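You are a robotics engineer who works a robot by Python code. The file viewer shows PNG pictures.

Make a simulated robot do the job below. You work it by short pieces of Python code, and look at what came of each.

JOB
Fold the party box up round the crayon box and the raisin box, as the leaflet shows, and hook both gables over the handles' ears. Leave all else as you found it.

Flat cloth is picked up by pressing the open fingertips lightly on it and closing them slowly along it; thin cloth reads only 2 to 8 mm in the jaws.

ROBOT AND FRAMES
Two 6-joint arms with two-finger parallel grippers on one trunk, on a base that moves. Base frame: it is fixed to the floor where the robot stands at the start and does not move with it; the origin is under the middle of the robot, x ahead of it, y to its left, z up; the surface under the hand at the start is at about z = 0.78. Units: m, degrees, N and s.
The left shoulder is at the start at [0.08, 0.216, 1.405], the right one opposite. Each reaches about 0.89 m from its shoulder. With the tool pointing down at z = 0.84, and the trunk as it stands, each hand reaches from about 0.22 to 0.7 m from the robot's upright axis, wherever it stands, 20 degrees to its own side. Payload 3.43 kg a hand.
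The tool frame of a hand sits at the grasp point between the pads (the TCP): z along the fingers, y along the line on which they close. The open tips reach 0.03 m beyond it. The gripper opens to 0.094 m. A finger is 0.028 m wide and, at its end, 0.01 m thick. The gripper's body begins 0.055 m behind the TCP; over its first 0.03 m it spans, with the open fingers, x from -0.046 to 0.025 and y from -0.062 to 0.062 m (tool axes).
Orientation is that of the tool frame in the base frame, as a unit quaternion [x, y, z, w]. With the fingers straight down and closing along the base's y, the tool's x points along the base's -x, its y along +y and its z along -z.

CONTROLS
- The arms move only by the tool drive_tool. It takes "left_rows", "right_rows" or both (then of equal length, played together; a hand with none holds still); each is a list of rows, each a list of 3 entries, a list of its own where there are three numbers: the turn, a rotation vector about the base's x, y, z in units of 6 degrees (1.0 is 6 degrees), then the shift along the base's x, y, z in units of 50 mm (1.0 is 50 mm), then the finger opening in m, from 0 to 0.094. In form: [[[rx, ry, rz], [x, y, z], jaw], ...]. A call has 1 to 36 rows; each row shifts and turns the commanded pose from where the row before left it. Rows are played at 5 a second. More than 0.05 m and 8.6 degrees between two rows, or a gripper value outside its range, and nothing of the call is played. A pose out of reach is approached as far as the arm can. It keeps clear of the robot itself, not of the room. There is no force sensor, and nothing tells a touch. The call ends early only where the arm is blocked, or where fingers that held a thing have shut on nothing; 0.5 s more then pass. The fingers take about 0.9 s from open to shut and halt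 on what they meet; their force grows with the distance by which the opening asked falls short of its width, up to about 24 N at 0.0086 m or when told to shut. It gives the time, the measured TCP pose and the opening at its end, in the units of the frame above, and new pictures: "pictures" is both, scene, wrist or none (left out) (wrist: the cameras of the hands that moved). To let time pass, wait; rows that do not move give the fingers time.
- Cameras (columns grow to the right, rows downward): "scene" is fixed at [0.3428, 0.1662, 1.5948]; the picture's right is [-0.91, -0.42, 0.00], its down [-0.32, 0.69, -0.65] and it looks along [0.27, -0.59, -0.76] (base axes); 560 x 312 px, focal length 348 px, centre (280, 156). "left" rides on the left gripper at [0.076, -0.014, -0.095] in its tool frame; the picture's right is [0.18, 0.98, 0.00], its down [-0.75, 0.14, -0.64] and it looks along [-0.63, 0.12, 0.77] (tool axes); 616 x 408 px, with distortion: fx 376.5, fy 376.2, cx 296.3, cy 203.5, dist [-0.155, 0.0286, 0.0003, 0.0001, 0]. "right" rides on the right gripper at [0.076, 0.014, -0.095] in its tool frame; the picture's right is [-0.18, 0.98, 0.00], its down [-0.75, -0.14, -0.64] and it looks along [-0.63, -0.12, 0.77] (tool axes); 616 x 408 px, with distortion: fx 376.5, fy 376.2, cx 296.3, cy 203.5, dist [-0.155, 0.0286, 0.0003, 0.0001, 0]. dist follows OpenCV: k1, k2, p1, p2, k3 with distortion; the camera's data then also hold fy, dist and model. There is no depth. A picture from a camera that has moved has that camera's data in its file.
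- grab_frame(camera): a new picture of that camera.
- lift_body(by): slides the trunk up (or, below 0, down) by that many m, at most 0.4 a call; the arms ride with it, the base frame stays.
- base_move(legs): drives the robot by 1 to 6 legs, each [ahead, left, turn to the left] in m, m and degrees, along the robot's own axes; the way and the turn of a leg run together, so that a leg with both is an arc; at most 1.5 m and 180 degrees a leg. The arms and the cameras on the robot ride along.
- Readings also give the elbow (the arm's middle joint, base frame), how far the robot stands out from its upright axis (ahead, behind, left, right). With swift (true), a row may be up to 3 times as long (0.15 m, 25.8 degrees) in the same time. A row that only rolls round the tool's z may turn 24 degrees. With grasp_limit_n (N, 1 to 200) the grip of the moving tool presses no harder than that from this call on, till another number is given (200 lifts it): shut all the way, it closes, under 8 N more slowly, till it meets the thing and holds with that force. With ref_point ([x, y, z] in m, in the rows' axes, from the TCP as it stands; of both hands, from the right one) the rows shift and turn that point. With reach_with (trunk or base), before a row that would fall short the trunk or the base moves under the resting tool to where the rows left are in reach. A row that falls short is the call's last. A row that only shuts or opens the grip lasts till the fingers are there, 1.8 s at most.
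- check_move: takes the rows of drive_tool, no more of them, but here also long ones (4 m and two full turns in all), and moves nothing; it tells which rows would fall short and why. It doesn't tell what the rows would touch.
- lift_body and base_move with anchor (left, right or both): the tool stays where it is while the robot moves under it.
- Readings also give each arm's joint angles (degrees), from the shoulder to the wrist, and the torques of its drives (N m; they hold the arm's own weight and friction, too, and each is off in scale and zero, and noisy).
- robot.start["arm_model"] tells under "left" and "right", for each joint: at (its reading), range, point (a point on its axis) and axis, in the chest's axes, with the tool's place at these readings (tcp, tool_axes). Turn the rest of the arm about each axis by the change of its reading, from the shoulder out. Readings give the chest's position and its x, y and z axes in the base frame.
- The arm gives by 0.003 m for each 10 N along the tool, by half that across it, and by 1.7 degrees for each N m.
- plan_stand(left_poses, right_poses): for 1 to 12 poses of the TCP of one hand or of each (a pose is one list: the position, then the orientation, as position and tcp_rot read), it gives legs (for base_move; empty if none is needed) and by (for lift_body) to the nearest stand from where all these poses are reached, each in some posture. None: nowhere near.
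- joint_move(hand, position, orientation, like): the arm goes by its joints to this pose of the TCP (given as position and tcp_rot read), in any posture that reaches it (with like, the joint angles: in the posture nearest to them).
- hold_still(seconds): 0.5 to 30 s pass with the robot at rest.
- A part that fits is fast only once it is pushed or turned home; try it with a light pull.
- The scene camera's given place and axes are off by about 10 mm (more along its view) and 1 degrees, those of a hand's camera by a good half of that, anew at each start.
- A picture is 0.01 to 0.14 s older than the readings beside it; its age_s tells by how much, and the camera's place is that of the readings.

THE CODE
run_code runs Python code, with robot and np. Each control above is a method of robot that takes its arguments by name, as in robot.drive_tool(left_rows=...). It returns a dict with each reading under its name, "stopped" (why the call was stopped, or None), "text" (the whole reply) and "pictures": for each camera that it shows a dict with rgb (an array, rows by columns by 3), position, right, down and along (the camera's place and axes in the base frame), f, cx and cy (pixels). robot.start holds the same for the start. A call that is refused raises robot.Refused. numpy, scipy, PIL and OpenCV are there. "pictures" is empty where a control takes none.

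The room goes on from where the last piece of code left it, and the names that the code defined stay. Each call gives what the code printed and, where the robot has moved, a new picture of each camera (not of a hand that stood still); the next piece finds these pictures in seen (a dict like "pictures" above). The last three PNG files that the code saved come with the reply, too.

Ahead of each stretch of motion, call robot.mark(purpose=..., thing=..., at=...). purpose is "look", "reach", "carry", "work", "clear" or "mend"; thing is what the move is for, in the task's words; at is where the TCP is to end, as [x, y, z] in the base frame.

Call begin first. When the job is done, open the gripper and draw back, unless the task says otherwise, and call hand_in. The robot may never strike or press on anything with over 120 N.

Request:
begin()

```text
The code runs in /workdir/runs/start0.
t: 0.0
left_position: [0.5303, 0.0352, 0.9844]
left_tcp_rot: [0.0, 1.0, 0.0, 0.0]
left_opening: 0.0939
left_joint angles: [-21.7, 24.1, 0.0, 91.1, 0.0, -115.2, 21.7]
left_joint torques: [0.07, 16.46, -0.85, 6.84, 0.05, 0.21, -0.14]
left_elbow: [0.2478, 0.1493, 1.0913]
right_position: [0.4863, -0.4115, 0.9054]
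right_tcp_rot: [-0.001, 1.0, 0.0, 0.0]
right_opening: 0.0939
right_joint angles: [25.8, 15.9, 0.0, 88.6, 0.0, -104.5, -25.8]
right_joint torques: [-0.42, 13.14, 0.34, 7.18, -0.07, -0.08, -0.11]
right_elbow: [0.2014, -0.2755, 1.0671]
trunk travel left (down, up): [-0.736, 0.104]
robot x, y, heading: [-0.0036, 0.0017, 0.0]
stands out: [0.582, 0.332, 0.306, 0.474]
chest position: [0.0015, -0.0002, 1.4037]
chest axes: [[1.0, 0.0, -0.0002], [0.0, 1.0, 0.0001], [0.0002, -0.0001, 1.0]]
at 0 s; pictures: scene, right, left
```

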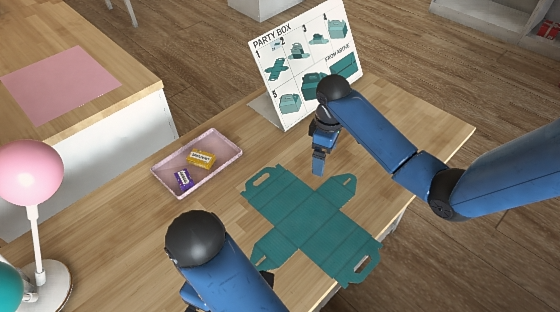

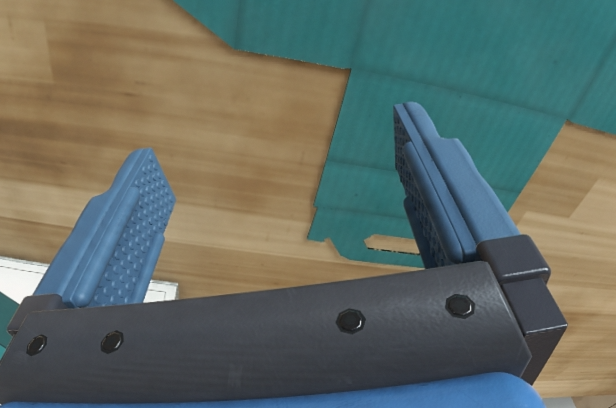

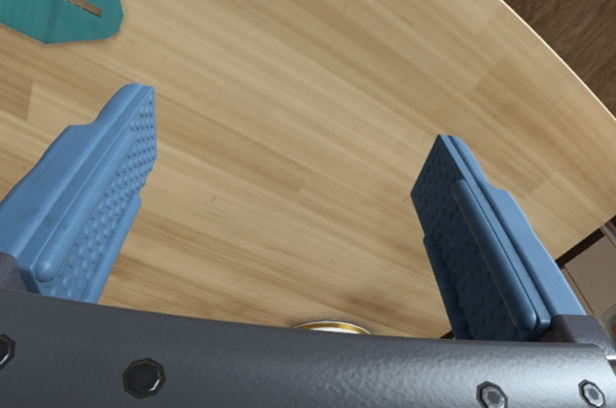

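```python
from PIL import Image
import cv2
print(robot.start.keys())
print(robot.start['text'])
P=robot.start['pictures']
for k,v in P.items():
    print(k,{a:b for a,b in v.items() if a!='rgb'})
im=P['scene']['rgb']
def up(im,box,s,name):
    x0,y0,x1,y1=box
    Image.fromarray(im[y0:y1,x0:x1]).resize(((x1-x0)*s,(y1-y0)*s),Image.LANCZOS).save(name)
up(im,(235,0,375,135),7,'a.png')
up(im,(220,150,400,300),6,'b.png')
up(im,(0,0,560,312),3,'c.png')
print(robot.start['arm_model'])
```

```text
dict_keys(['stopped', 'text', 't', 'left_position', 'left_tcp_rot', 'left_opening', 'left_joint angles', 'left_joint torques', 'left_elbow', 'right_position', 'right_tcp_rot', 'right_opening', 'right_joint angles', 'right_joint torques', 'right_elbow', 'trunk travel left (down, up)', 'robot x, y, heading', 'stands out', 'chest position', 'chest axes', 'pictures', 'arm_model'])
t: 0.0
left_position: [0.5303, 0.0352, 0.9844]
left_tcp_rot: [0.0, 1.0, 0.0, 0.0]
left_opening: 0.0939
left_joint angles: [-21.7, 24.1, 0.0, 91.1, 0.0, -115.2, 21.7]
left_joint torques: [0.07, 16.46, -0.85, 6.84, 0.05, 0.21, -0.14]
left_elbow: [0.2478, 0.1493, 1.0913]
right_position: [0.4863, -0.4115, 0.9054]
right_tcp_rot: [-0.001, 1.0, 0.0, 0.0]
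right_opening: 0.0939
right_joint angles: [25.8, 15.9, 0.0, 88.6, 0.0, -104.5, -25.8]
right_joint torques: [-0.42, 13.14, 0.34, 7.18, -0.07, -0.08, -0.11]
right_elbow: [0.2014, -0.2755, 1.0671]
trunk travel left (down, up): [-0.736, 0.104]
robot x, y, heading: [-0.0036, 0.0017, 0.0]
stands out: [0.582, 0.332, 0.306, 0.474]
chest position: [0.0015, -0.0002, 1.4037]
chest axes: [[1.0, 0.0, -0.0002], [0.0, 1.0, 0.0001], [0.0002, -0.0001, 1.0]]
scene {'position': array([0.3428, 0.1662, 1.5948]), 'right': array([-0.9096, -0.4156,  0.    ]), 'down': array([-0.317 ,  0.6938, -0.6467]), 'along': array([ 0.2687, -0.5882, -0.7627]), 'f': 347.5, 'cx': 280.0, 'cy': 156.0, 'age_s': 0.111}
right {'position': array([ 0.4121, -0.3985,  0.9996]), 'right': array([ 1.845e-01,  9.828e-01, -3.000e-04]), 'down': array([ 0.7534, -0.1412,  0.6421]), 'along': array([ 0.6311, -0.1187, -0.7666]), 'f': 376.5, 'cx': 296.3, 'cy': 203.5, 'fy': 376.2, 'dist': array([-1.55e-01,  2.86e-02,  3.00e-04,  1.00e-04,  0.00e+00]), 'model': 'radial', 'age_s': 0.136}
left {'position': array([0.4538, 0.0227, 1.0809]), 'right': array([-0.1838,  0.9829,  0.0017]), 'down': array([0.7531, 0.1397, 0.6428]), 'along': array([ 0.6316,  0.1194, -0.766 ]), 'f': 376.5, 'cx': 296.3, 'cy': 203.5, 'fy': 376.2, 'dist': array([-1.55e-01,  2.86e-02,  3.00e-04,  1.00e-04,  0.00e+00]), 'model': 'radial', 'age_s': 0.137}
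{'left': {'at': [-21.73, 24.08, 0.0, 91.09, 0.0, -115.17, 21.73], 'range': [[-107.0, 107.0], [-66.0, 124.0], [0.0, 0.0], [2.0, 147.0], [-164.0, 164.0], [-115.0, 115.0], [-172.0, 172.0]], 'point': [[0.0796, 0.2158, 0.1021], [0.0797, 0.2157, 0.0002], [0.1209, 0.1993, -0.099], [0.2485, 0.1484, -0.3155], [0.3486, 0.1086, -0.3058], [0.5301, 0.0362, -0.2139], [0.5301, 0.0362, -0.2839]], 'axis': [[-0.0002, 0.0001, 1.0], [-0.3703, -0.9289, 0.0], [0.0, 0.0, 0.0], [-0.3703, -0.9289, 0.0], [-0.8406, 0.3351, -0.4256], [-0.3703, -0.9289, 0.0], [-0.0004, 0.0001, 1.0]], 'slides': [False, False, False, False, False, False, False], 'tcp': [0.5302, 0.0362, -0.4189], 'tool_axes': [[-1.0, 0.0, -0.0004], [0.0, 1.0, -0.0001], [0.0004, -0.0001, -1.0]]}, 'right': {'at': [25.79, 15.88, 0.0, 88.65, 0.0, -104.53, -25.79], 'range': [[-107.0, 107.0], [-66.0, 124.0], [0.0, 0.0], [2.0, 147.0], [-164.0, 164.0], [-115.0, 115.0], [-172.0, 172.0]], 'point': [[0.0796, -0.2155, 0.1021], [0.0797, -0.2155, 0.0002], [0.1065, -0.2285, -0.1043], [0.2011, -0.2742, -0.3382], [0.298, -0.321, -0.3485], [0.4862, -0.412, -0.2943], [0.4862, -0.412, -0.3643]], 'axis': [[0.0002, -0.0001, -1.0], [-0.4351, -0.9004, 0.0], [0.0, 0.0, 0.0], [-0.4351, -0.9004, 0.0], [0.8716, -0.4211, 0.2511], [-0.4351, -0.9004, 0.0], [0.0001, -0.0001, -1.0]], 'slides': [False, False, False, False, False, False, False], 'tcp': [0.4863, -0.412, -0.4993], 'tool_axes': [[-1.0, 0.0, -0.0001], [0.0, 1.0, -0.0001], [0.0001, -0.0001, -1.0]]}}
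at 0 s; pictures: a.png, b.png, c.png
```

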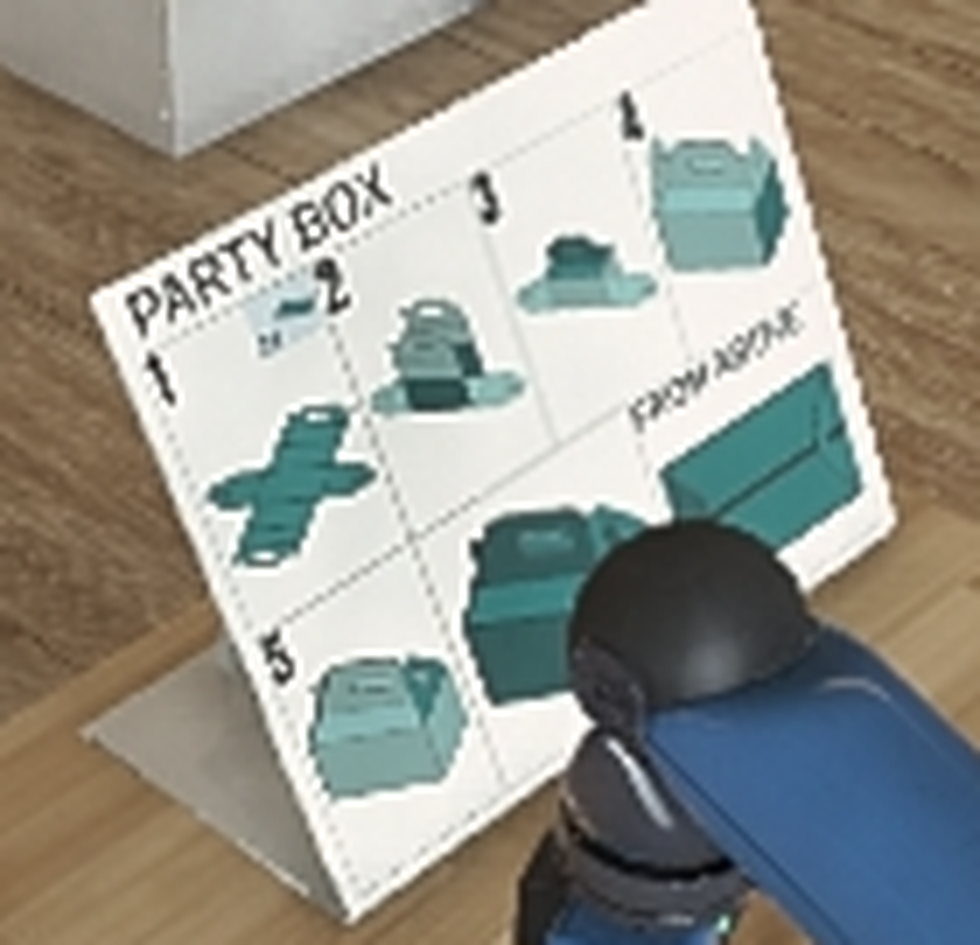

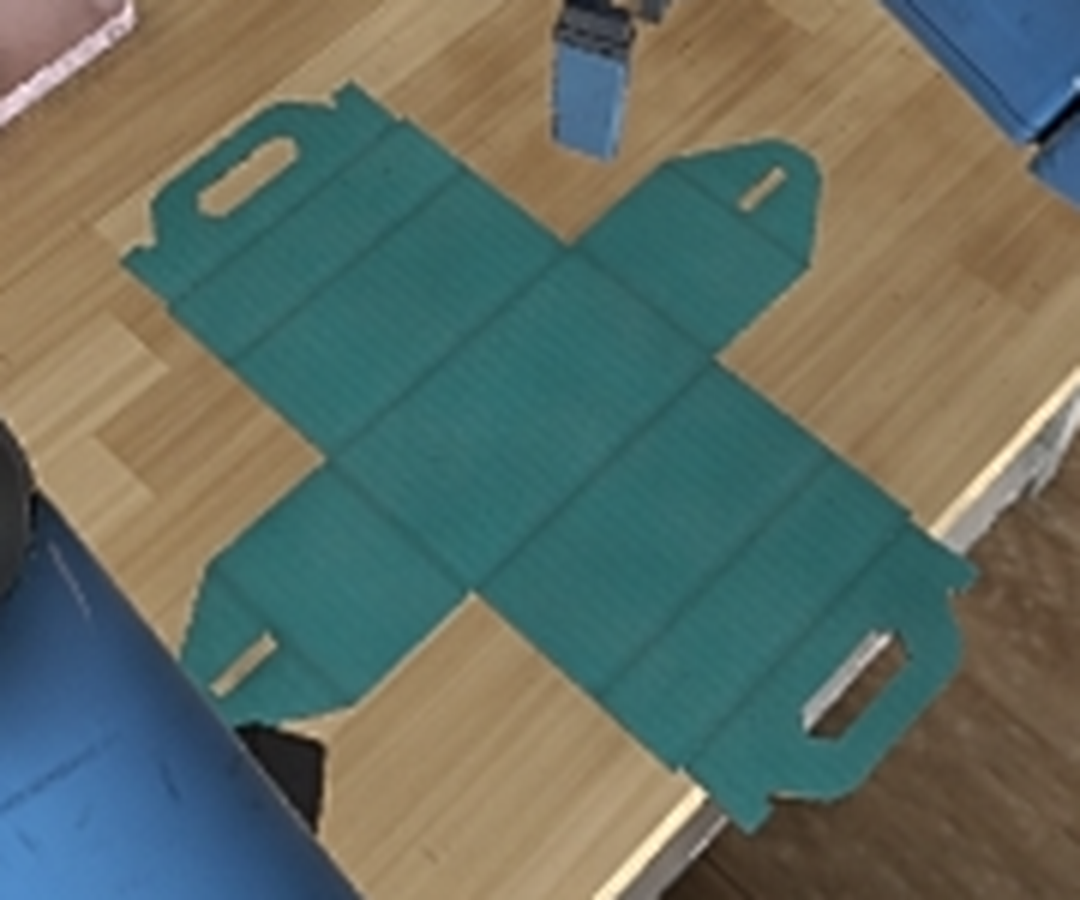

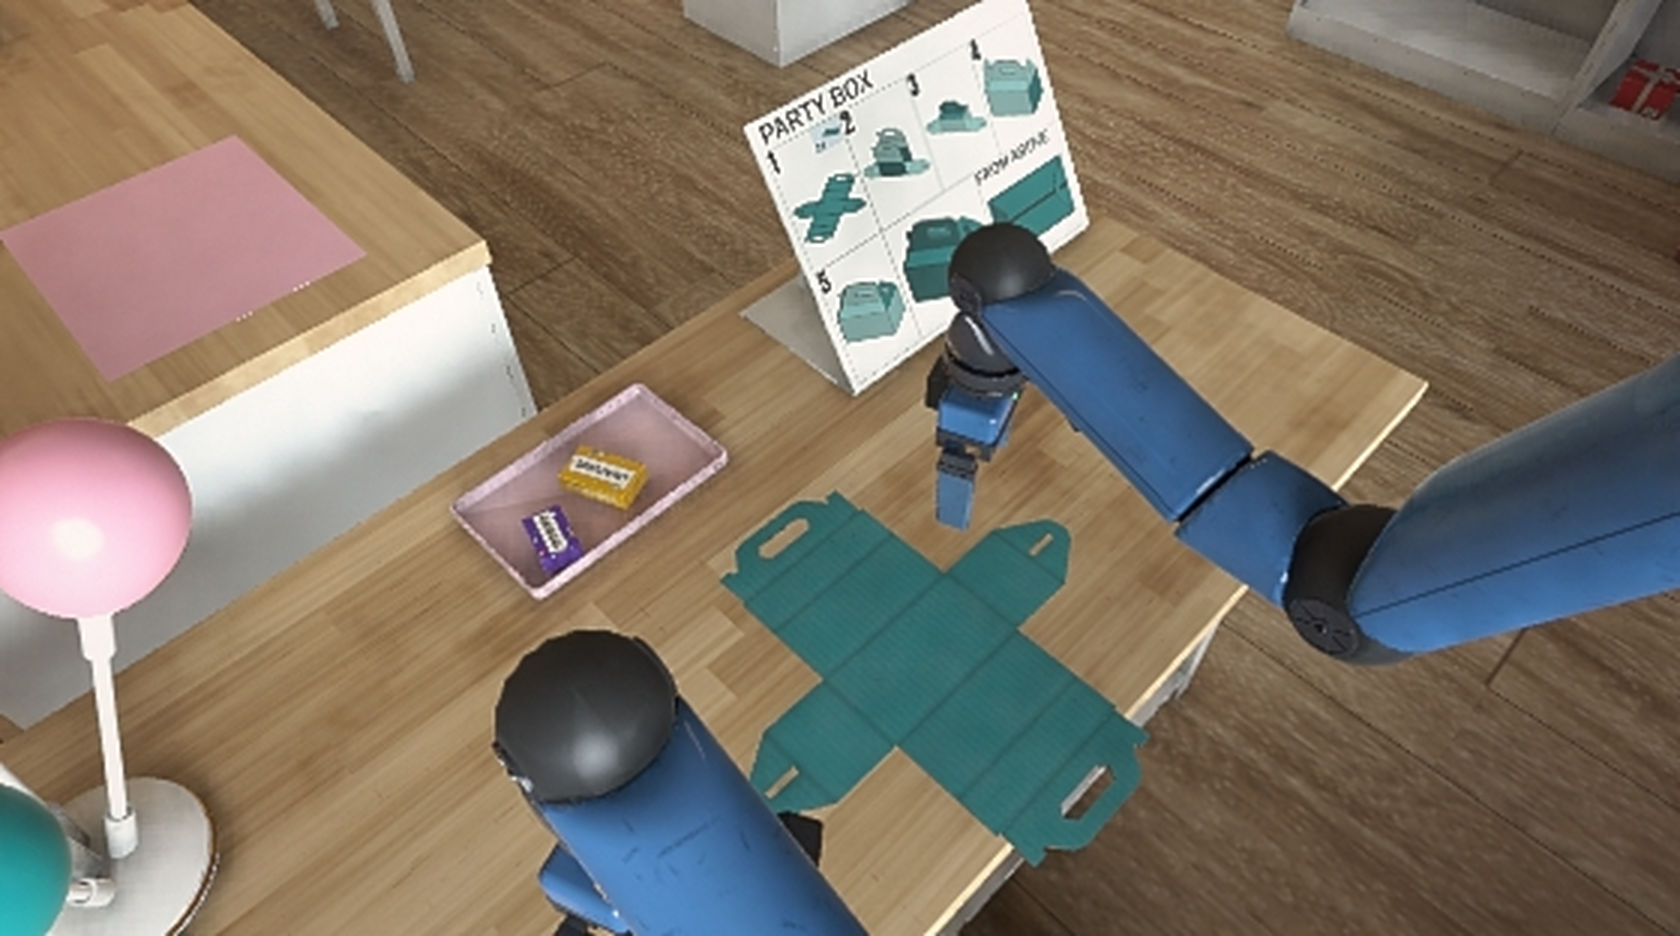

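```python
from scipy.spatial.transform import Rotation as Rot
def proj(cam,pts):
    pts=np.atleast_2d(np.asarray(pts,float))
    d=pts-cam['position']
    x=d@cam['right'];y=d@cam['down'];z=d@cam['along']
    x=x/z;y=y/z
    if 'dist' in cam:
        k1,k2,p1,p2,k3=cam['dist'];r2=x*x+y*y
        rad=1+k1*r2+k2*r2*r2+k3*r2**3
        xd=x*rad+2*p1*x*y+p2*(r2+2*x*x); yd=y*rad+p1*(r2+2*y*y)+2*p2*x*y
        x,y=xd,yd
    uv=np.stack([cam['f']*x+cam['cx'],cam.get('fy',cam['f'])*y+cam['cy']],1)
    uv[z<=0]=-1e4
    return uv
def ray(cam,uv):
    u,v=uv
    if 'dist' in cam:
        K=np.array([[cam['f'],0,cam['cx']],[0,cam['fy'],cam['cy']],[0,0,1]])
        x,y=cv2.undistortPointsIter(np.array([[[u,v]]],float),K,np.array(cam['dist']),None,None,(3,100,1e-9))[0,0]
    else:
        x=(u-cam['cx'])/cam['f'];y=(v-cam['cy'])/cam['f']
    d=cam['right']*x+cam['down']*y+cam['along']
    return d/np.linalg.norm(d)
def onz(cam,uv,z):
    d=ray(cam,uv);return cam['position']+d*(z-cam['position'][2])/d[2]
def ortho(cam,z,xr,yr,res,name=None,grid=0.05,rgb=None):
    # picture: up = +x, right = -y
    xs=np.arange(xr[1],xr[0],-res);ys=np.arange(yr[1],yr[0],-res)
    X,Y=np.meshgrid(xs,ys,indexing='ij')
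    uv=proj(cam,np.stack([X.ravel(),Y.ravel(),np.full(X.size,z)],1)).astype(np.float32)
    out=cv2.remap(cam['rgb'] if rgb is None else rgb,uv[:,0].reshape(X.shape),uv[:,1].reshape(X.shape),cv2.INTER_CUBIC)
    out=np.ascontiguousarray(out)
    if grid:
        for x in np.arange(np.ceil(xr[0]/grid)*grid,xr[1],grid):
            r=int(round((xr[1]-x)/res)); 
            if r<out.shape[0]: out[r,::4]=(255,255,255); cv2.putText(out,'%.2f'%x,(2,r-2),0,0.4,(255,255,0),1)
        for y in np.arange(np.ceil(yr[0]/grid)*grid,yr[1],grid):
            c=int(round((yr[1]-y)/res)); 
            if c<out.shape[1]: out[::4,c]=(255,255,255); cv2.putText(out,'%.2f'%y,(c+2,12),0,0.4,(255,255,0),1)
    if name: Image.fromarray(out).save(name)
    return out
fr=[robot.grab_frame(camera='scene') for i in range(6)]
print(fr[0].keys(), fr[-1].get('t'))
avg=np.mean([f['pictures']['scene']['rgb'].astype(float) for f in fr],0).astype(np.uint8)
S0=dict(P['scene']);S0['rgb']=avg
ortho(S0,0.78,(0.15,0.95),(-0.65,0.15),0.0007,'a.png')
ortho(P['right'],0.78,(0.4,0.85),(-0.6,-0.1),0.0005,'b.png')
ortho(P['left'],0.78,(0.4,0.85),(-0.3,0.2),0.0005,'c.png')
```

```text
dict_keys(['stopped', 'text', 'taken', 'pictures']) None
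at 0 s; pictures: a.png, b.png, c.png
```

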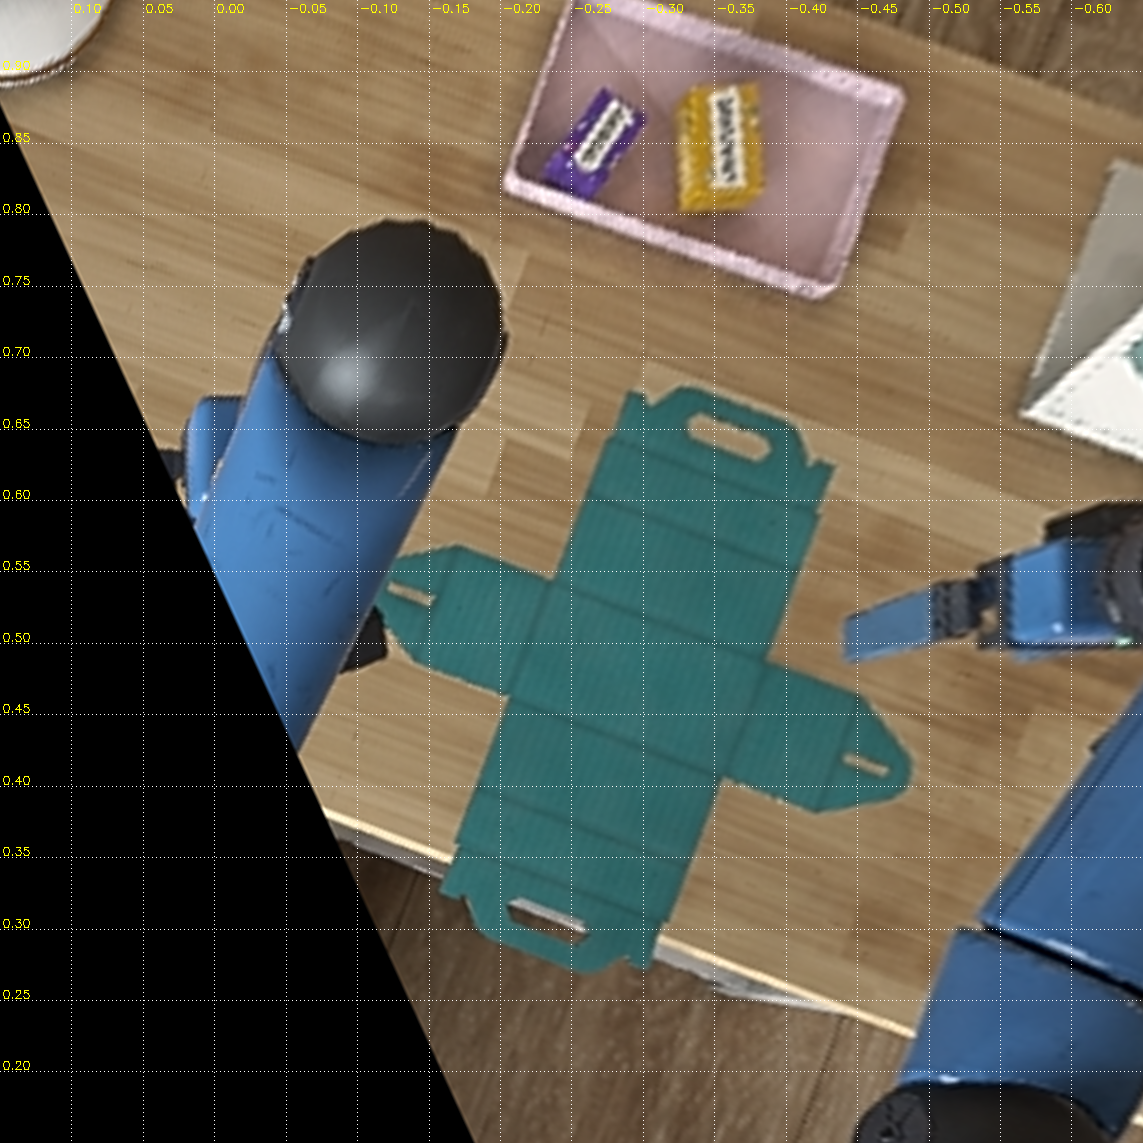

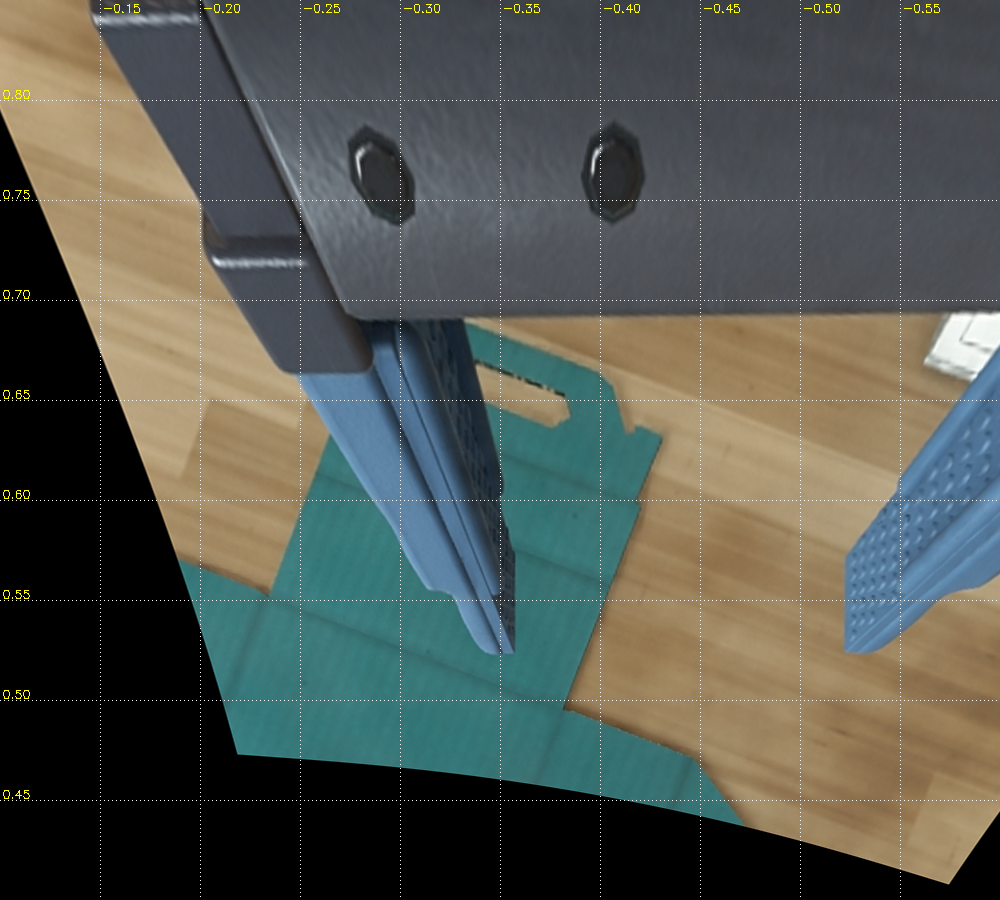

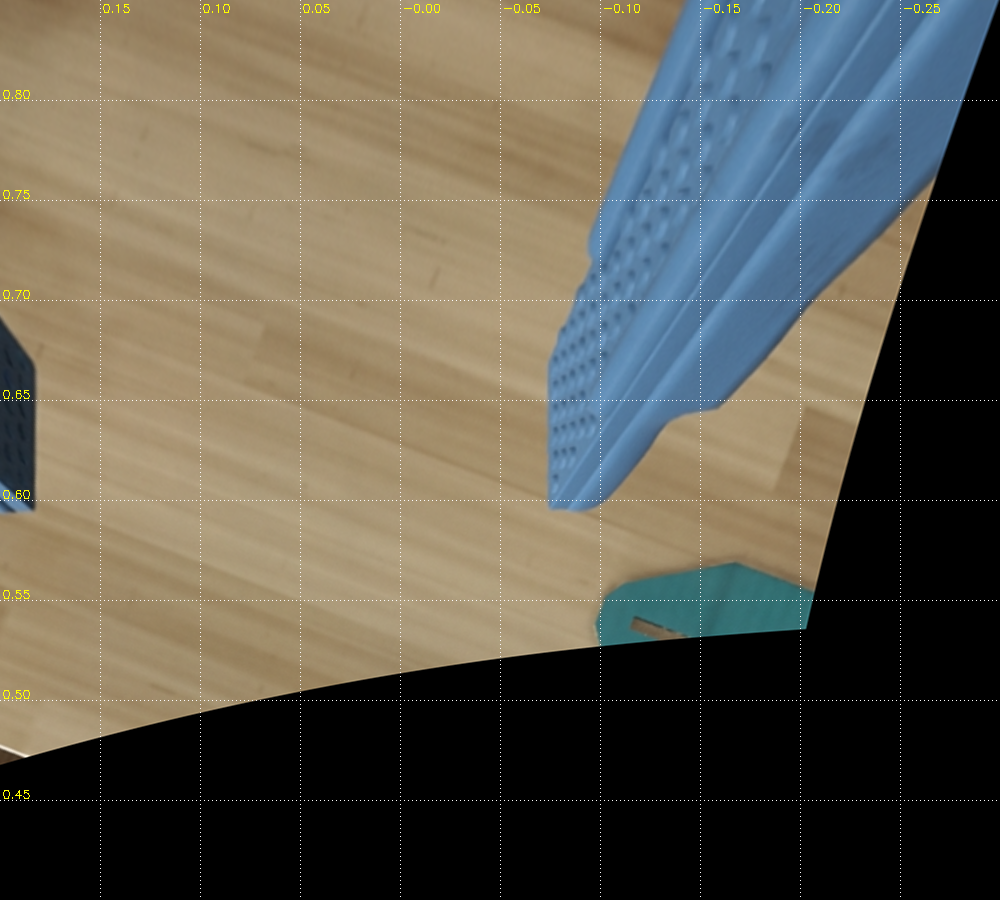

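```python
src=np.float32([[235+90/7,296/7],[235+742/7,-45/7],[235+897/7,520/7],[235+348/7,920/7]])
dst=np.float32([[0,0],[1400,0],[1400,1100],[0,1100]])
H=cv2.getPerspectiveTransform(src-0.5,dst)
Image.fromarray(cv2.warpPerspective(avg,H,(1400,1100),flags=cv2.INTER_LANCZOS4)).save('a.png')
up(P['right']['rgb'],(150,0,616,290),3,'b.png')
up(avg,(140,120,250,210),10,'c.png')
```

```text
at 0 s; pictures: a.png, b.png, c.png
```

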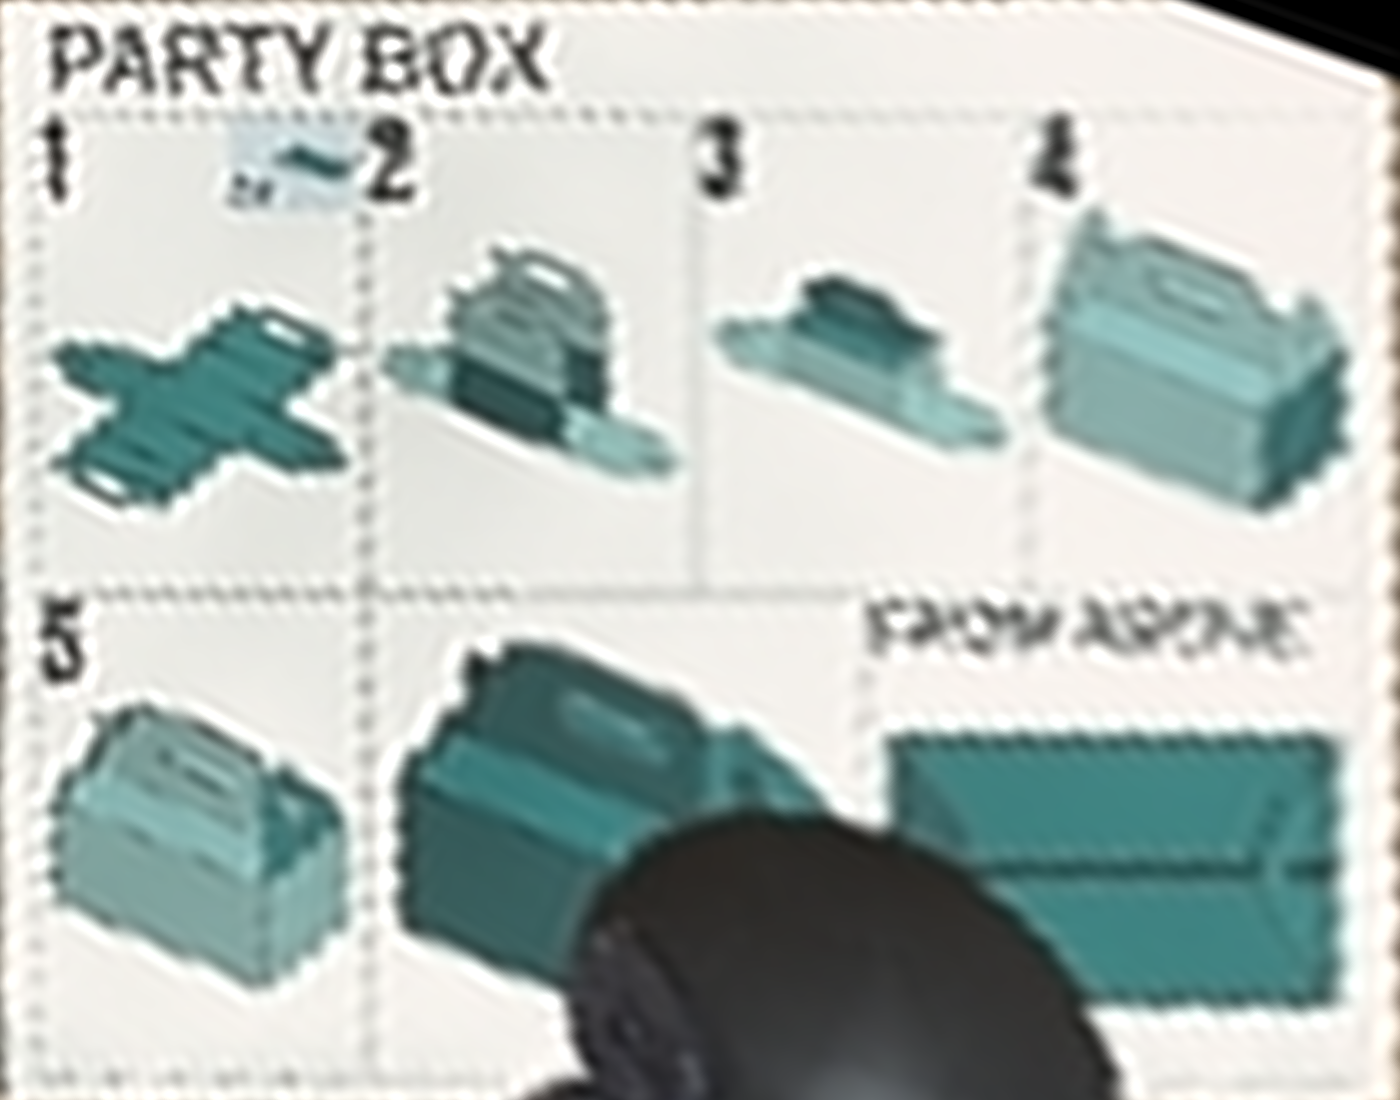

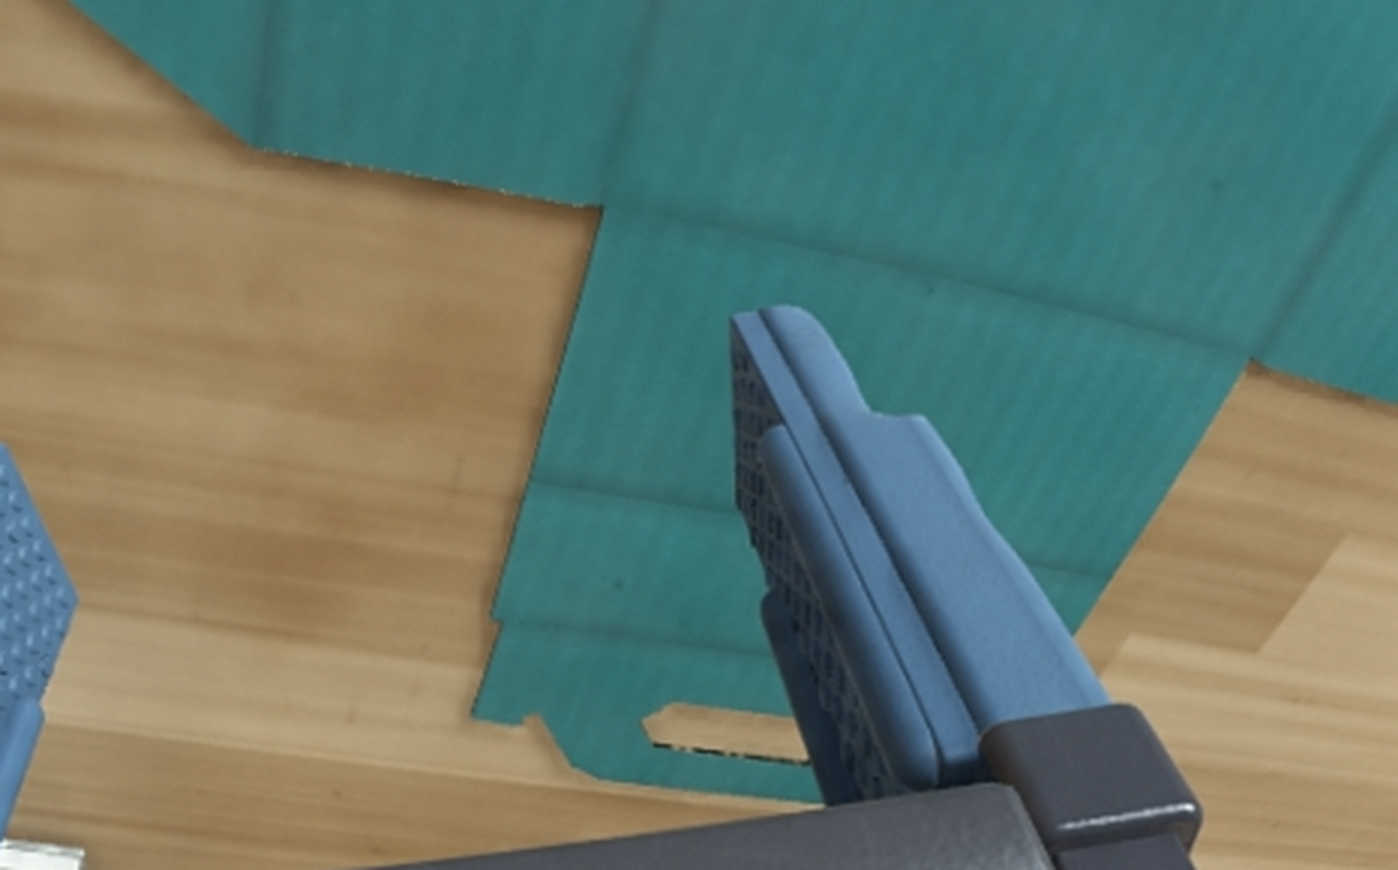

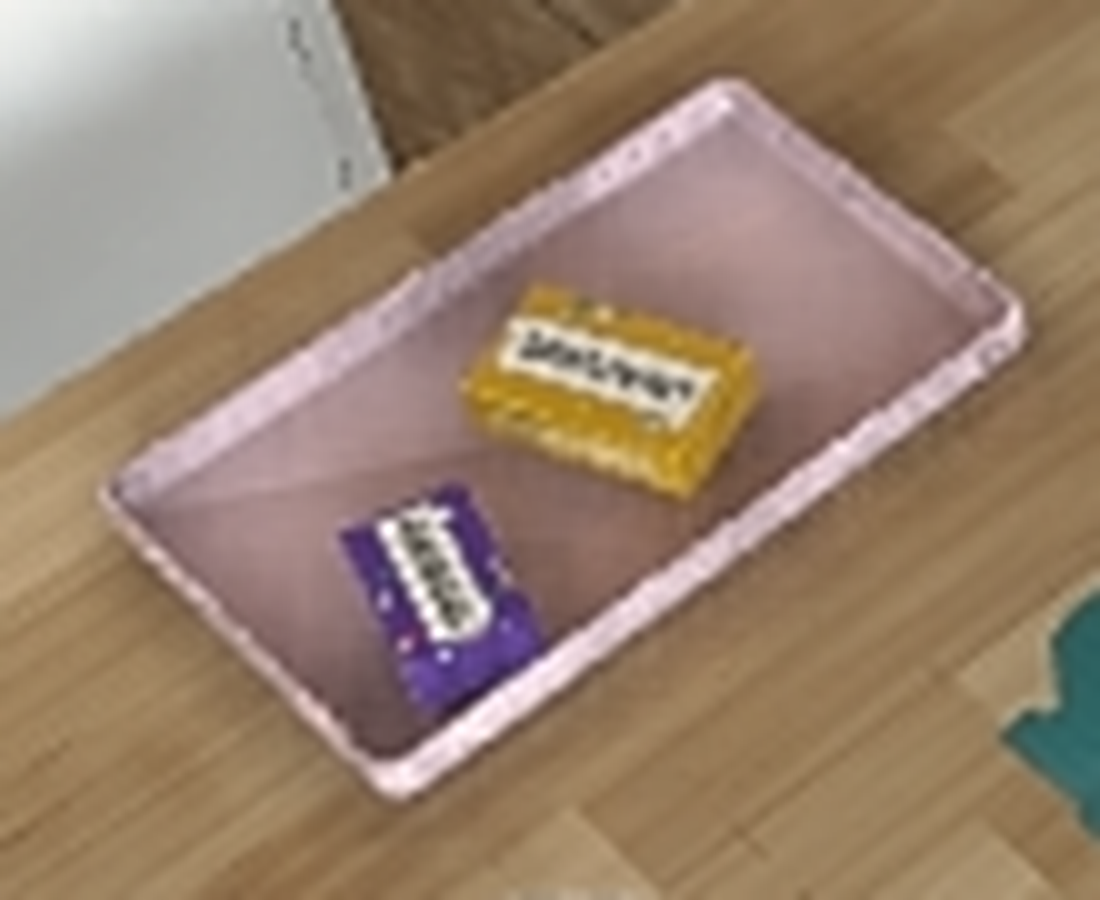

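```python
up(avg,(290,110,490,312),6,'a.png')
def tri(obs):
    A=np.zeros((3,3));b=np.zeros(3)
    for cam,uv in obs:
        d=ray(cam,uv);M=np.eye(3)-np.outer(d,d);A+=M;b+=M@cam['position']
    p=np.linalg.solve(A,b)
    return p,[np.round(proj(c,p)[0]-uv,1) for c,uv in obs]
np.set_printoptions(precision=4,suppress=True,linewidth=160)
for nm,uv in dict(cr=(140+61.5-.5,120+37-.5),ra=(140+43.5-.5,120+57-.5)).items():
    print(nm,onz(S0,uv,0.805))
print(robot.plan_stand(right_poses=[[0.838,-0.338,0.82,0,1,0,0],[0.845,-0.255,0.82,0,1,0,0]])['text'])
print(robot.plan_stand(right_poses=[[0.838,-0.338,0.82,0,1,0,0],[0.845,-0.255,0.82,0,1,0,0],[0.48,-0.29,0.82,0,1,0,0]])['text'])
print(robot.plan_stand(right_poses=[[0.838,-0.338,0.82,0,1,0,0]],left_poses=[[0.845,-0.255,0.82,0,1,0,0]])['text'])
```

```text
cr [ 0.8341 -0.3434  0.805 ]
ra [ 0.8397 -0.2591  0.805 ]
legs: [[0.225, 0.075, 0.0]]
by: -0.2
legs: [[0.225, 0.15, 0.0], [0.0, 0.0, 15.0]]
by: -0.1
legs: None
by: None
at 0 s; pictures: scene, a.png
```

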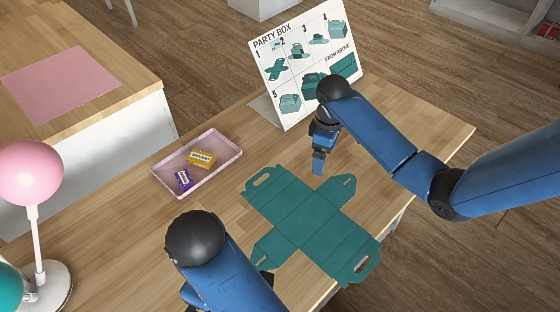

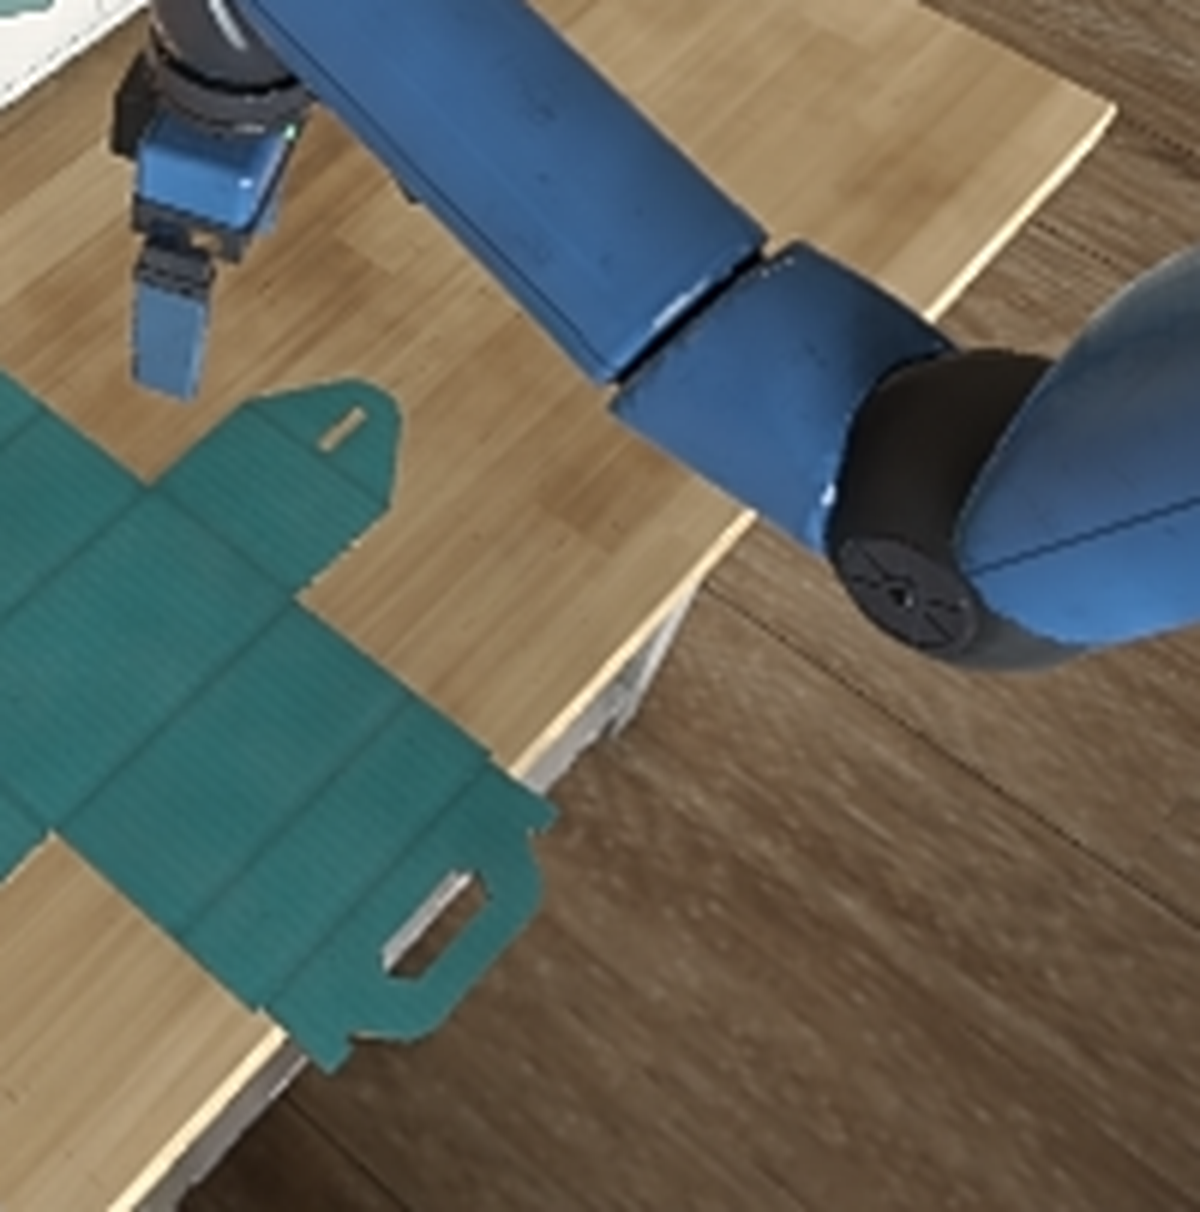

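```python
th=np.radians(-20.9);U=np.array([np.cos(th),np.sin(th),0]);V=np.array([-np.sin(th),np.cos(th),0]);Z=np.array([0,0,1.])
for uv in [(290+612/6,110+745/6),(290+535/6,110+803/6),(290+305/6,110+1055/6),(290+190/6,110+1185/6),(290+170/6,110+1212/6)]:
    p=onz(S0,uv,0);print(p,p@U,p@V)
for uv in [(290+1115/6,110+108/6),(290+515/6,110+770/6),(290+120/6,110+1210/6)]:
    p=onz(S0,uv,0.78);print('edge',p,p@U,p@V)
for uv in [(502,0),(615,113)]:
    p=onz(P['left'],uv,0.78);print('Ledge',p,p@U,p@V)
for uv in [(30,290),(73,280)]:
    p=onz(S0,uv,0.79);print('lamp',p,p@U,p@V)
for uv in [(285,131),(362,75),(247,105)]:
    p=onz(S0,uv,0.78);print('leaflet',p,p@U,p@V)
up(avg,(290,270,360,312),14,'a.png')
AM=robot.start['arm_model']
def fk(hand,q):
    m=AM[hand];R=np.eye(3);t=np.zeros(3);pts=[]
    for i in range(7):
        p=np.array(m['point'][i]);a=np.array(m['axis'][i]);pts.append(R@p+t)
        if np.linalg.norm(a)<.5: continue
        Ri=Rot.from_rotvec(a/np.linalg.norm(a)*np.radians(q[i]-m['at'][i])).as_matrix()
        t=R@(p-Ri@p)+t;R=R@Ri
    return R@np.array(m['tcp'])+t,R@np.array(m['tool_axes']).T,pts
for q4 in (2,10,20,30,50):
    p,R,pts=fk('right',[0,0,0,q4,0,0,0]);print(q4,p,np.linalg.norm(pts[5]-pts[1]))
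print(fk('right',[0,0,0,0,0,0,0]));print(fk('left',[0,0,0,0,0,0,0]))
```

```text
[ 0.1746 -0.8279  0.    ] 0.4584657973285214 -0.7111167697535794
[ 0.2205 -0.7489  0.    ] 0.4731977896633496 -0.6209575707800539
[ 0.3286 -0.4717 -0.    ] 0.475220211927758 -0.3234881240021848
[ 0.3755 -0.3461  0.    ] 0.4742700136811833 -0.18934206360939548
[ 0.3823 -0.3224  0.    ] 0.47210238217766287 -0.16478054378055051
edge [ 0.0924 -0.8409  0.78  ] 0.38632264179402886 -0.7526222422291653
edge [ 0.2919 -0.3128  0.78  ] 0.38424460929999615 -0.18808634154754167
edge [ 0.3801 -0.0764  0.78  ] 0.3823243738553282 0.06426367665825325
Ledge [0.4718 0.1877 0.78  ] 0.373768784501769 0.34359759438717274
Ledge [0.5321 0.3533 0.78  ] 0.37103084016275867 0.5199088141482884
lamp [0.9796 0.149  0.79  ] 0.8620359177979925 0.4886393690889647
lamp [0.9078 0.0908 0.79  ] 0.8156503319419717 0.40867323714180226
leaflet [ 0.6596 -0.5666  0.78  ] 0.8182881796769725 -0.2940232404700411
leaflet [ 0.5132 -0.9629  0.78  ] 0.8228898648951997 -0.71645037204898
leaflet [ 0.8328 -0.6276  0.78  ] 1.001898808410343 -0.2891864804180317
2 [ 0.0982 -0.2156 -0.8857] 0.6811138917946777
10 [ 0.1712 -0.2156 -0.8832] 0.6838020291431586
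20 [ 0.2609 -0.2156 -0.8658] 0.6824973601831714
30 [ 0.3461 -0.2156 -0.8331] 0.6760207873271928
50 [ 0.4934 -0.2156 -0.7263] 0.6477912565824402
(array([ 0.0799, -0.2156, -0.8847]), array([[-1.    ,  0.    ,  0.0001],
       [ 0.    ,  1.    , -0.0001],
       [-0.0001, -0.0001, -1.    ]]), [array([ 0.0796, -0.2155,  0.1021]), array([ 0.0797, -0.2155,  0.0002]), array([ 0.0797, -0.2155, -0.1085]), array([ 0.1168, -0.2155, -0.3622]), array([ 0.0798, -0.2155, -0.4638]), array([ 0.0798, -0.2156, -0.6797]), array([ 0.0798, -0.2156, -0.7497])])
(array([ 0.0799,  0.2157, -0.8847]), array([[-1.    , -0.    ,  0.0004],
       [ 0.    ,  1.    , -0.    ],
       [-0.0004, -0.    , -1.    ]]), [array([0.0796, 0.2158, 0.1021]), array([0.0797, 0.2157, 0.0002]), array([ 0.0797,  0.2157, -0.1085]), array([ 0.1168,  0.2157, -0.3622]), array([ 0.0798,  0.2158, -0.4638]), array([ 0.0798,  0.2157, -0.6797]), array([ 0.0798,  0.2157, -0.7497])])
at 0 s; pictures: a.png
```

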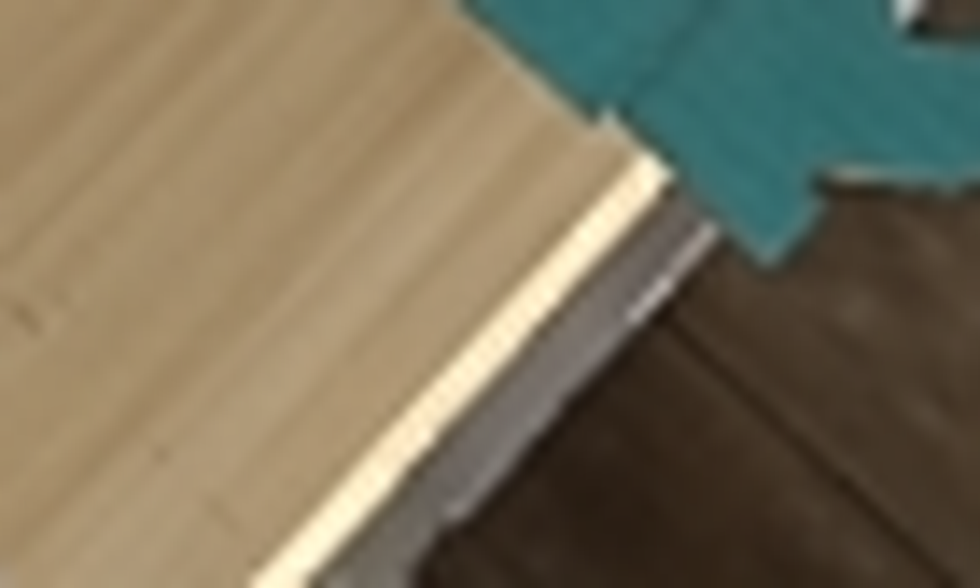

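```python
R0=np.diag([-1.,1,-1])
def Rz(a): return Rot.from_euler('z',a,degrees=True).as_matrix()
def Ry(a): return Rot.from_euler('y',a,degrees=True).as_matrix()
def Rx(a): return Rot.from_euler('x',a,degrees=True).as_matrix()
def RA(ax,a): return Rot.from_rotvec(np.asarray(ax)*np.radians(a)).as_matrix()
LIM=np.array(AM['left']['range'])
def ik(hand,p,R,chest,head):
    s=1 if hand=='left' else -1
    C=Rz(head);p=C.T@(np.asarray(p)-chest);R=C.T@R
    w=p-0.205*R[:,2]-np.array([0.0797,s*0.2156,0])
    yaw=np.degrees(np.arctan2(w[1],w[0]));r=np.hypot(w[0],w[1]);D=np.hypot(r,w[2])
    L1=np.hypot(0.0371,0.3624);L2=np.hypot(0.037,0.3175);a1=np.arctan2(0.0371,0.3624);a2=np.arctan2(-0.037,0.3175)
    c=(D*D-L1*L1-L2*L2)/(2*L1*L2)
    if c>1: return 'far %.3f'%(D-L1-L2)
    e=np.arccos(c);b=np.arctan2(r,-w[2])-np.arctan2(L2*np.sin(e),L1+L2*np.cos(e))
    q2=np.degrees(b-a1);q4=np.degrees(e+a1-a2)
    M=(Rz(yaw)@Ry(-(q2+q4))).T@R@R0.T
    import warnings
    with warnings.catch_warnings():
        warnings.simplefilter('ignore');a,bb,cc=Rot.from_matrix(M).as_euler('ZYZ',degrees=True)
    wr=lambda x:(x+180)%360-180
    out=[]
    for (x,y,z) in [(a,bb,cc),(wr(a+180),-bb,wr(cc+180))]:
        q=np.array([s*yaw,q2,0,q4,s*x,-y,s*z]);ok=np.all(q>=LIM[:,0]-1e-6)and np.all(q<=LIM[:,1]+1e-6)
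        out.append((np.round(q).astype(int).tolist(),bool(ok)))
    return out,'elbow z %.3f'%(chest[2]-L1*np.cos(b))
print(ik('right',[0.4863,-0.4115,0.9054],R0,np.array([0.0015,0,1.4037]),0))
HD=-20.9
def TR(yaw,tilt=0,side=0):
    # yaw in base; tilt: fingers point outward along the heading; side: about tool-x heading axis
    return Rz(yaw)@Ry(-tilt)@Rx(side)@R0
for ub in (0.06,0.08):
  for cz in (1.3,1.2,1.12):
    ch=ub*U-0.099*V+cz*Z
    for t in (20,25,30,35):
        print(ub,cz,t,ik('left',[0.838,-0.340,0.81],TR(2,t),ch,HD),ik('left',[0.845,-0.256,0.81],TR(-31,t),ch,HD))
```

```text
([([26, 16, 0, 89, 0, -105, -26], True), ([26, 16, 0, 89, 180, 105, 154], False)], 'elbow z 1.065')
0.06 1.3 20 far 0.094 far 0.052
0.06 1.3 25 far 0.084 far 0.040
0.06 1.3 30 far 0.076 far 0.029
0.06 1.3 35 far 0.069 far 0.020
0.06 1.2 20 far 0.061 far 0.018
0.06 1.2 25 far 0.050 far 0.004
0.06 1.2 30 far 0.040 ([([-3, 57, 0, 31, 4, -58, -8], True), ([-3, 57, 0, 31, -176, 58, 172], False)], 'elbow z 1.036')
0.06 1.2 35 far 0.032 ([([-3, 52, 0, 40, 5, -57, -8], True), ([-3, 52, 0, 40, -175, 57, 172], False)], 'elbow z 1.005')
0.06 1.12 20 far 0.044 ([([-4, 72, 0, 17, 2, -69, -7], True), ([-4, 72, 0, 17, -178, 69, 173], False)], 'elbow z 1.045')
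0.06 1.12 25 far 0.032 ([([-3, 62, 0, 37, 3, -74, -7], True), ([-3, 62, 0, 37, -177, 74, 173], False)], 'elbow z 0.983')
0.06 1.12 30 far 0.021 ([([-3, 57, 0, 46, 4, -73, -7], True), ([-3, 57, 0, 46, -176, 73, 173], False)], 'elbow z 0.952')
0.06 1.12 35 far 0.011 ([([-3, 53, 0, 53, 4, -71, -7], True), ([-3, 53, 0, 53, -176, 71, 173], False)], 'elbow z 0.929')
0.08 1.3 20 far 0.076 far 0.034
0.08 1.3 25 far 0.066 far 0.022
0.08 1.3 30 far 0.058 far 0.011
0.08 1.3 35 far 0.052 far 0.003
0.08 1.2 20 far 0.042 ([([-4, 64, 0, 20, 2, -64, -7], True), ([-4, 64, 0, 20, -178, 64, 173], False)], 'elbow z 1.074')
0.08 1.2 25 far 0.032 ([([-4, 55, 0, 37, 3, -67, -7], True), ([-4, 55, 0, 37, -177, 67, 173], False)], 'elbow z 1.023')
0.08 1.2 30 far 0.022 ([([-3, 50, 0, 45, 4, -65, -7], True), ([-3, 50, 0, 45, -176, 65, 173], False)], 'elbow z 0.996')
0.08 1.2 35 far 0.014 ([([-3, 46, 0, 51, 4, -62, -8], True), ([-3, 46, 0, 51, -176, 62, 172], False)], 'elbow z 0.975')
0.08 1.12 20 far 0.025 ([([-4, 61, 0, 40, 2, -81, -6], True), ([-4, 61, 0, 40, -178, 81, 174], False)], 'elbow z 0.976')
0.08 1.12 25 far 0.013 ([([-4, 56, 0, 49, 3, -80, -6], True), ([-4, 56, 0, 49, -177, 80, 174], False)], 'elbow z 0.948')
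0.08 1.12 30 far 0.002 ([([-3, 52, 0, 56, 3, -78, -7], True), ([-3, 52, 0, 56, -177, 78, 173], False)], 'elbow z 0.925')
0.08 1.12 35 ([([-16, 64, 0, 29, -23, -67, 43], True), ([-16, 64, 0, 29, 157, 67, -137], True)], 'elbow z 0.995') ([([-3, 48, 0, 61, 4, -75, -7], True), ([-3, 48, 0, 61, -176, 75, 173], False)], 'elbow z 0.906')
at 0 s; pictures: none, as the robot has not moved
```

```python
LOG=[]
def keep(r,tag):
    LOG.append((tag,r));return r
keep(robot.start,'start')
tgt=0.06*U-0.099*V-np.array([-0.0036,0.0017,0])
d=Rz(10.45)@tgt/np.sinc(10.45/180)
print(d)
robot.mark(purpose='reach',thing='crayon box (stand square to the table)',at=(0.06*U-0.099*V+Rz(-20.9)@np.array([0.53,0.035,0.984])).tolist())
r=keep(robot.base_move(legs=[[float(d[0]),float(d[1]),-20.9]]),'base');print(r['text'])
```

```text
[ 0.0451 -0.1099  0.    ]
t: 1.7
left_position: [0.532, -0.2734, 0.9858]
left_tcp_rot: [0.184, 0.983, -0.001, 0.0]
left_opening: 0.0939
left_joint angles: [-21.7, 24.1, 0.0, 91.1, 0.0, -115.2, 21.7]
left_joint torques: [0.2, 16.28, -0.83, 7.22, 0.16, 0.33, -0.2]
left_elbow: [0.3085, -0.0724, 1.0871]
right_position: [0.3282, -0.675, 0.9064]
right_tcp_rot: [0.185, 0.983, -0.002, 0.0]
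right_opening: 0.0939
right_joint angles: [25.8, 15.9, 0.0, 88.7, 0.0, -104.5, -25.8]
right_joint torques: [0.18, 12.27, 0.28, 6.78, -0.18, 0.02, -0.04]
right_elbow: [0.11, -0.4445, 1.0646]
trunk travel left (down, up): [-0.736, 0.104]
robot x, y, heading: [0.0234, -0.1131, -21.5]
stands out: [0.581, 0.396, 0.367, 0.472]
chest position: [0.0252, -0.1118, 1.4047]
chest axes: [[0.9316, -0.3636, 0.0001], [0.3636, 0.9316, -0.0028], [0.0009, 0.0027, 1.0]]
at 2 s; pictures: scene, right, left
```

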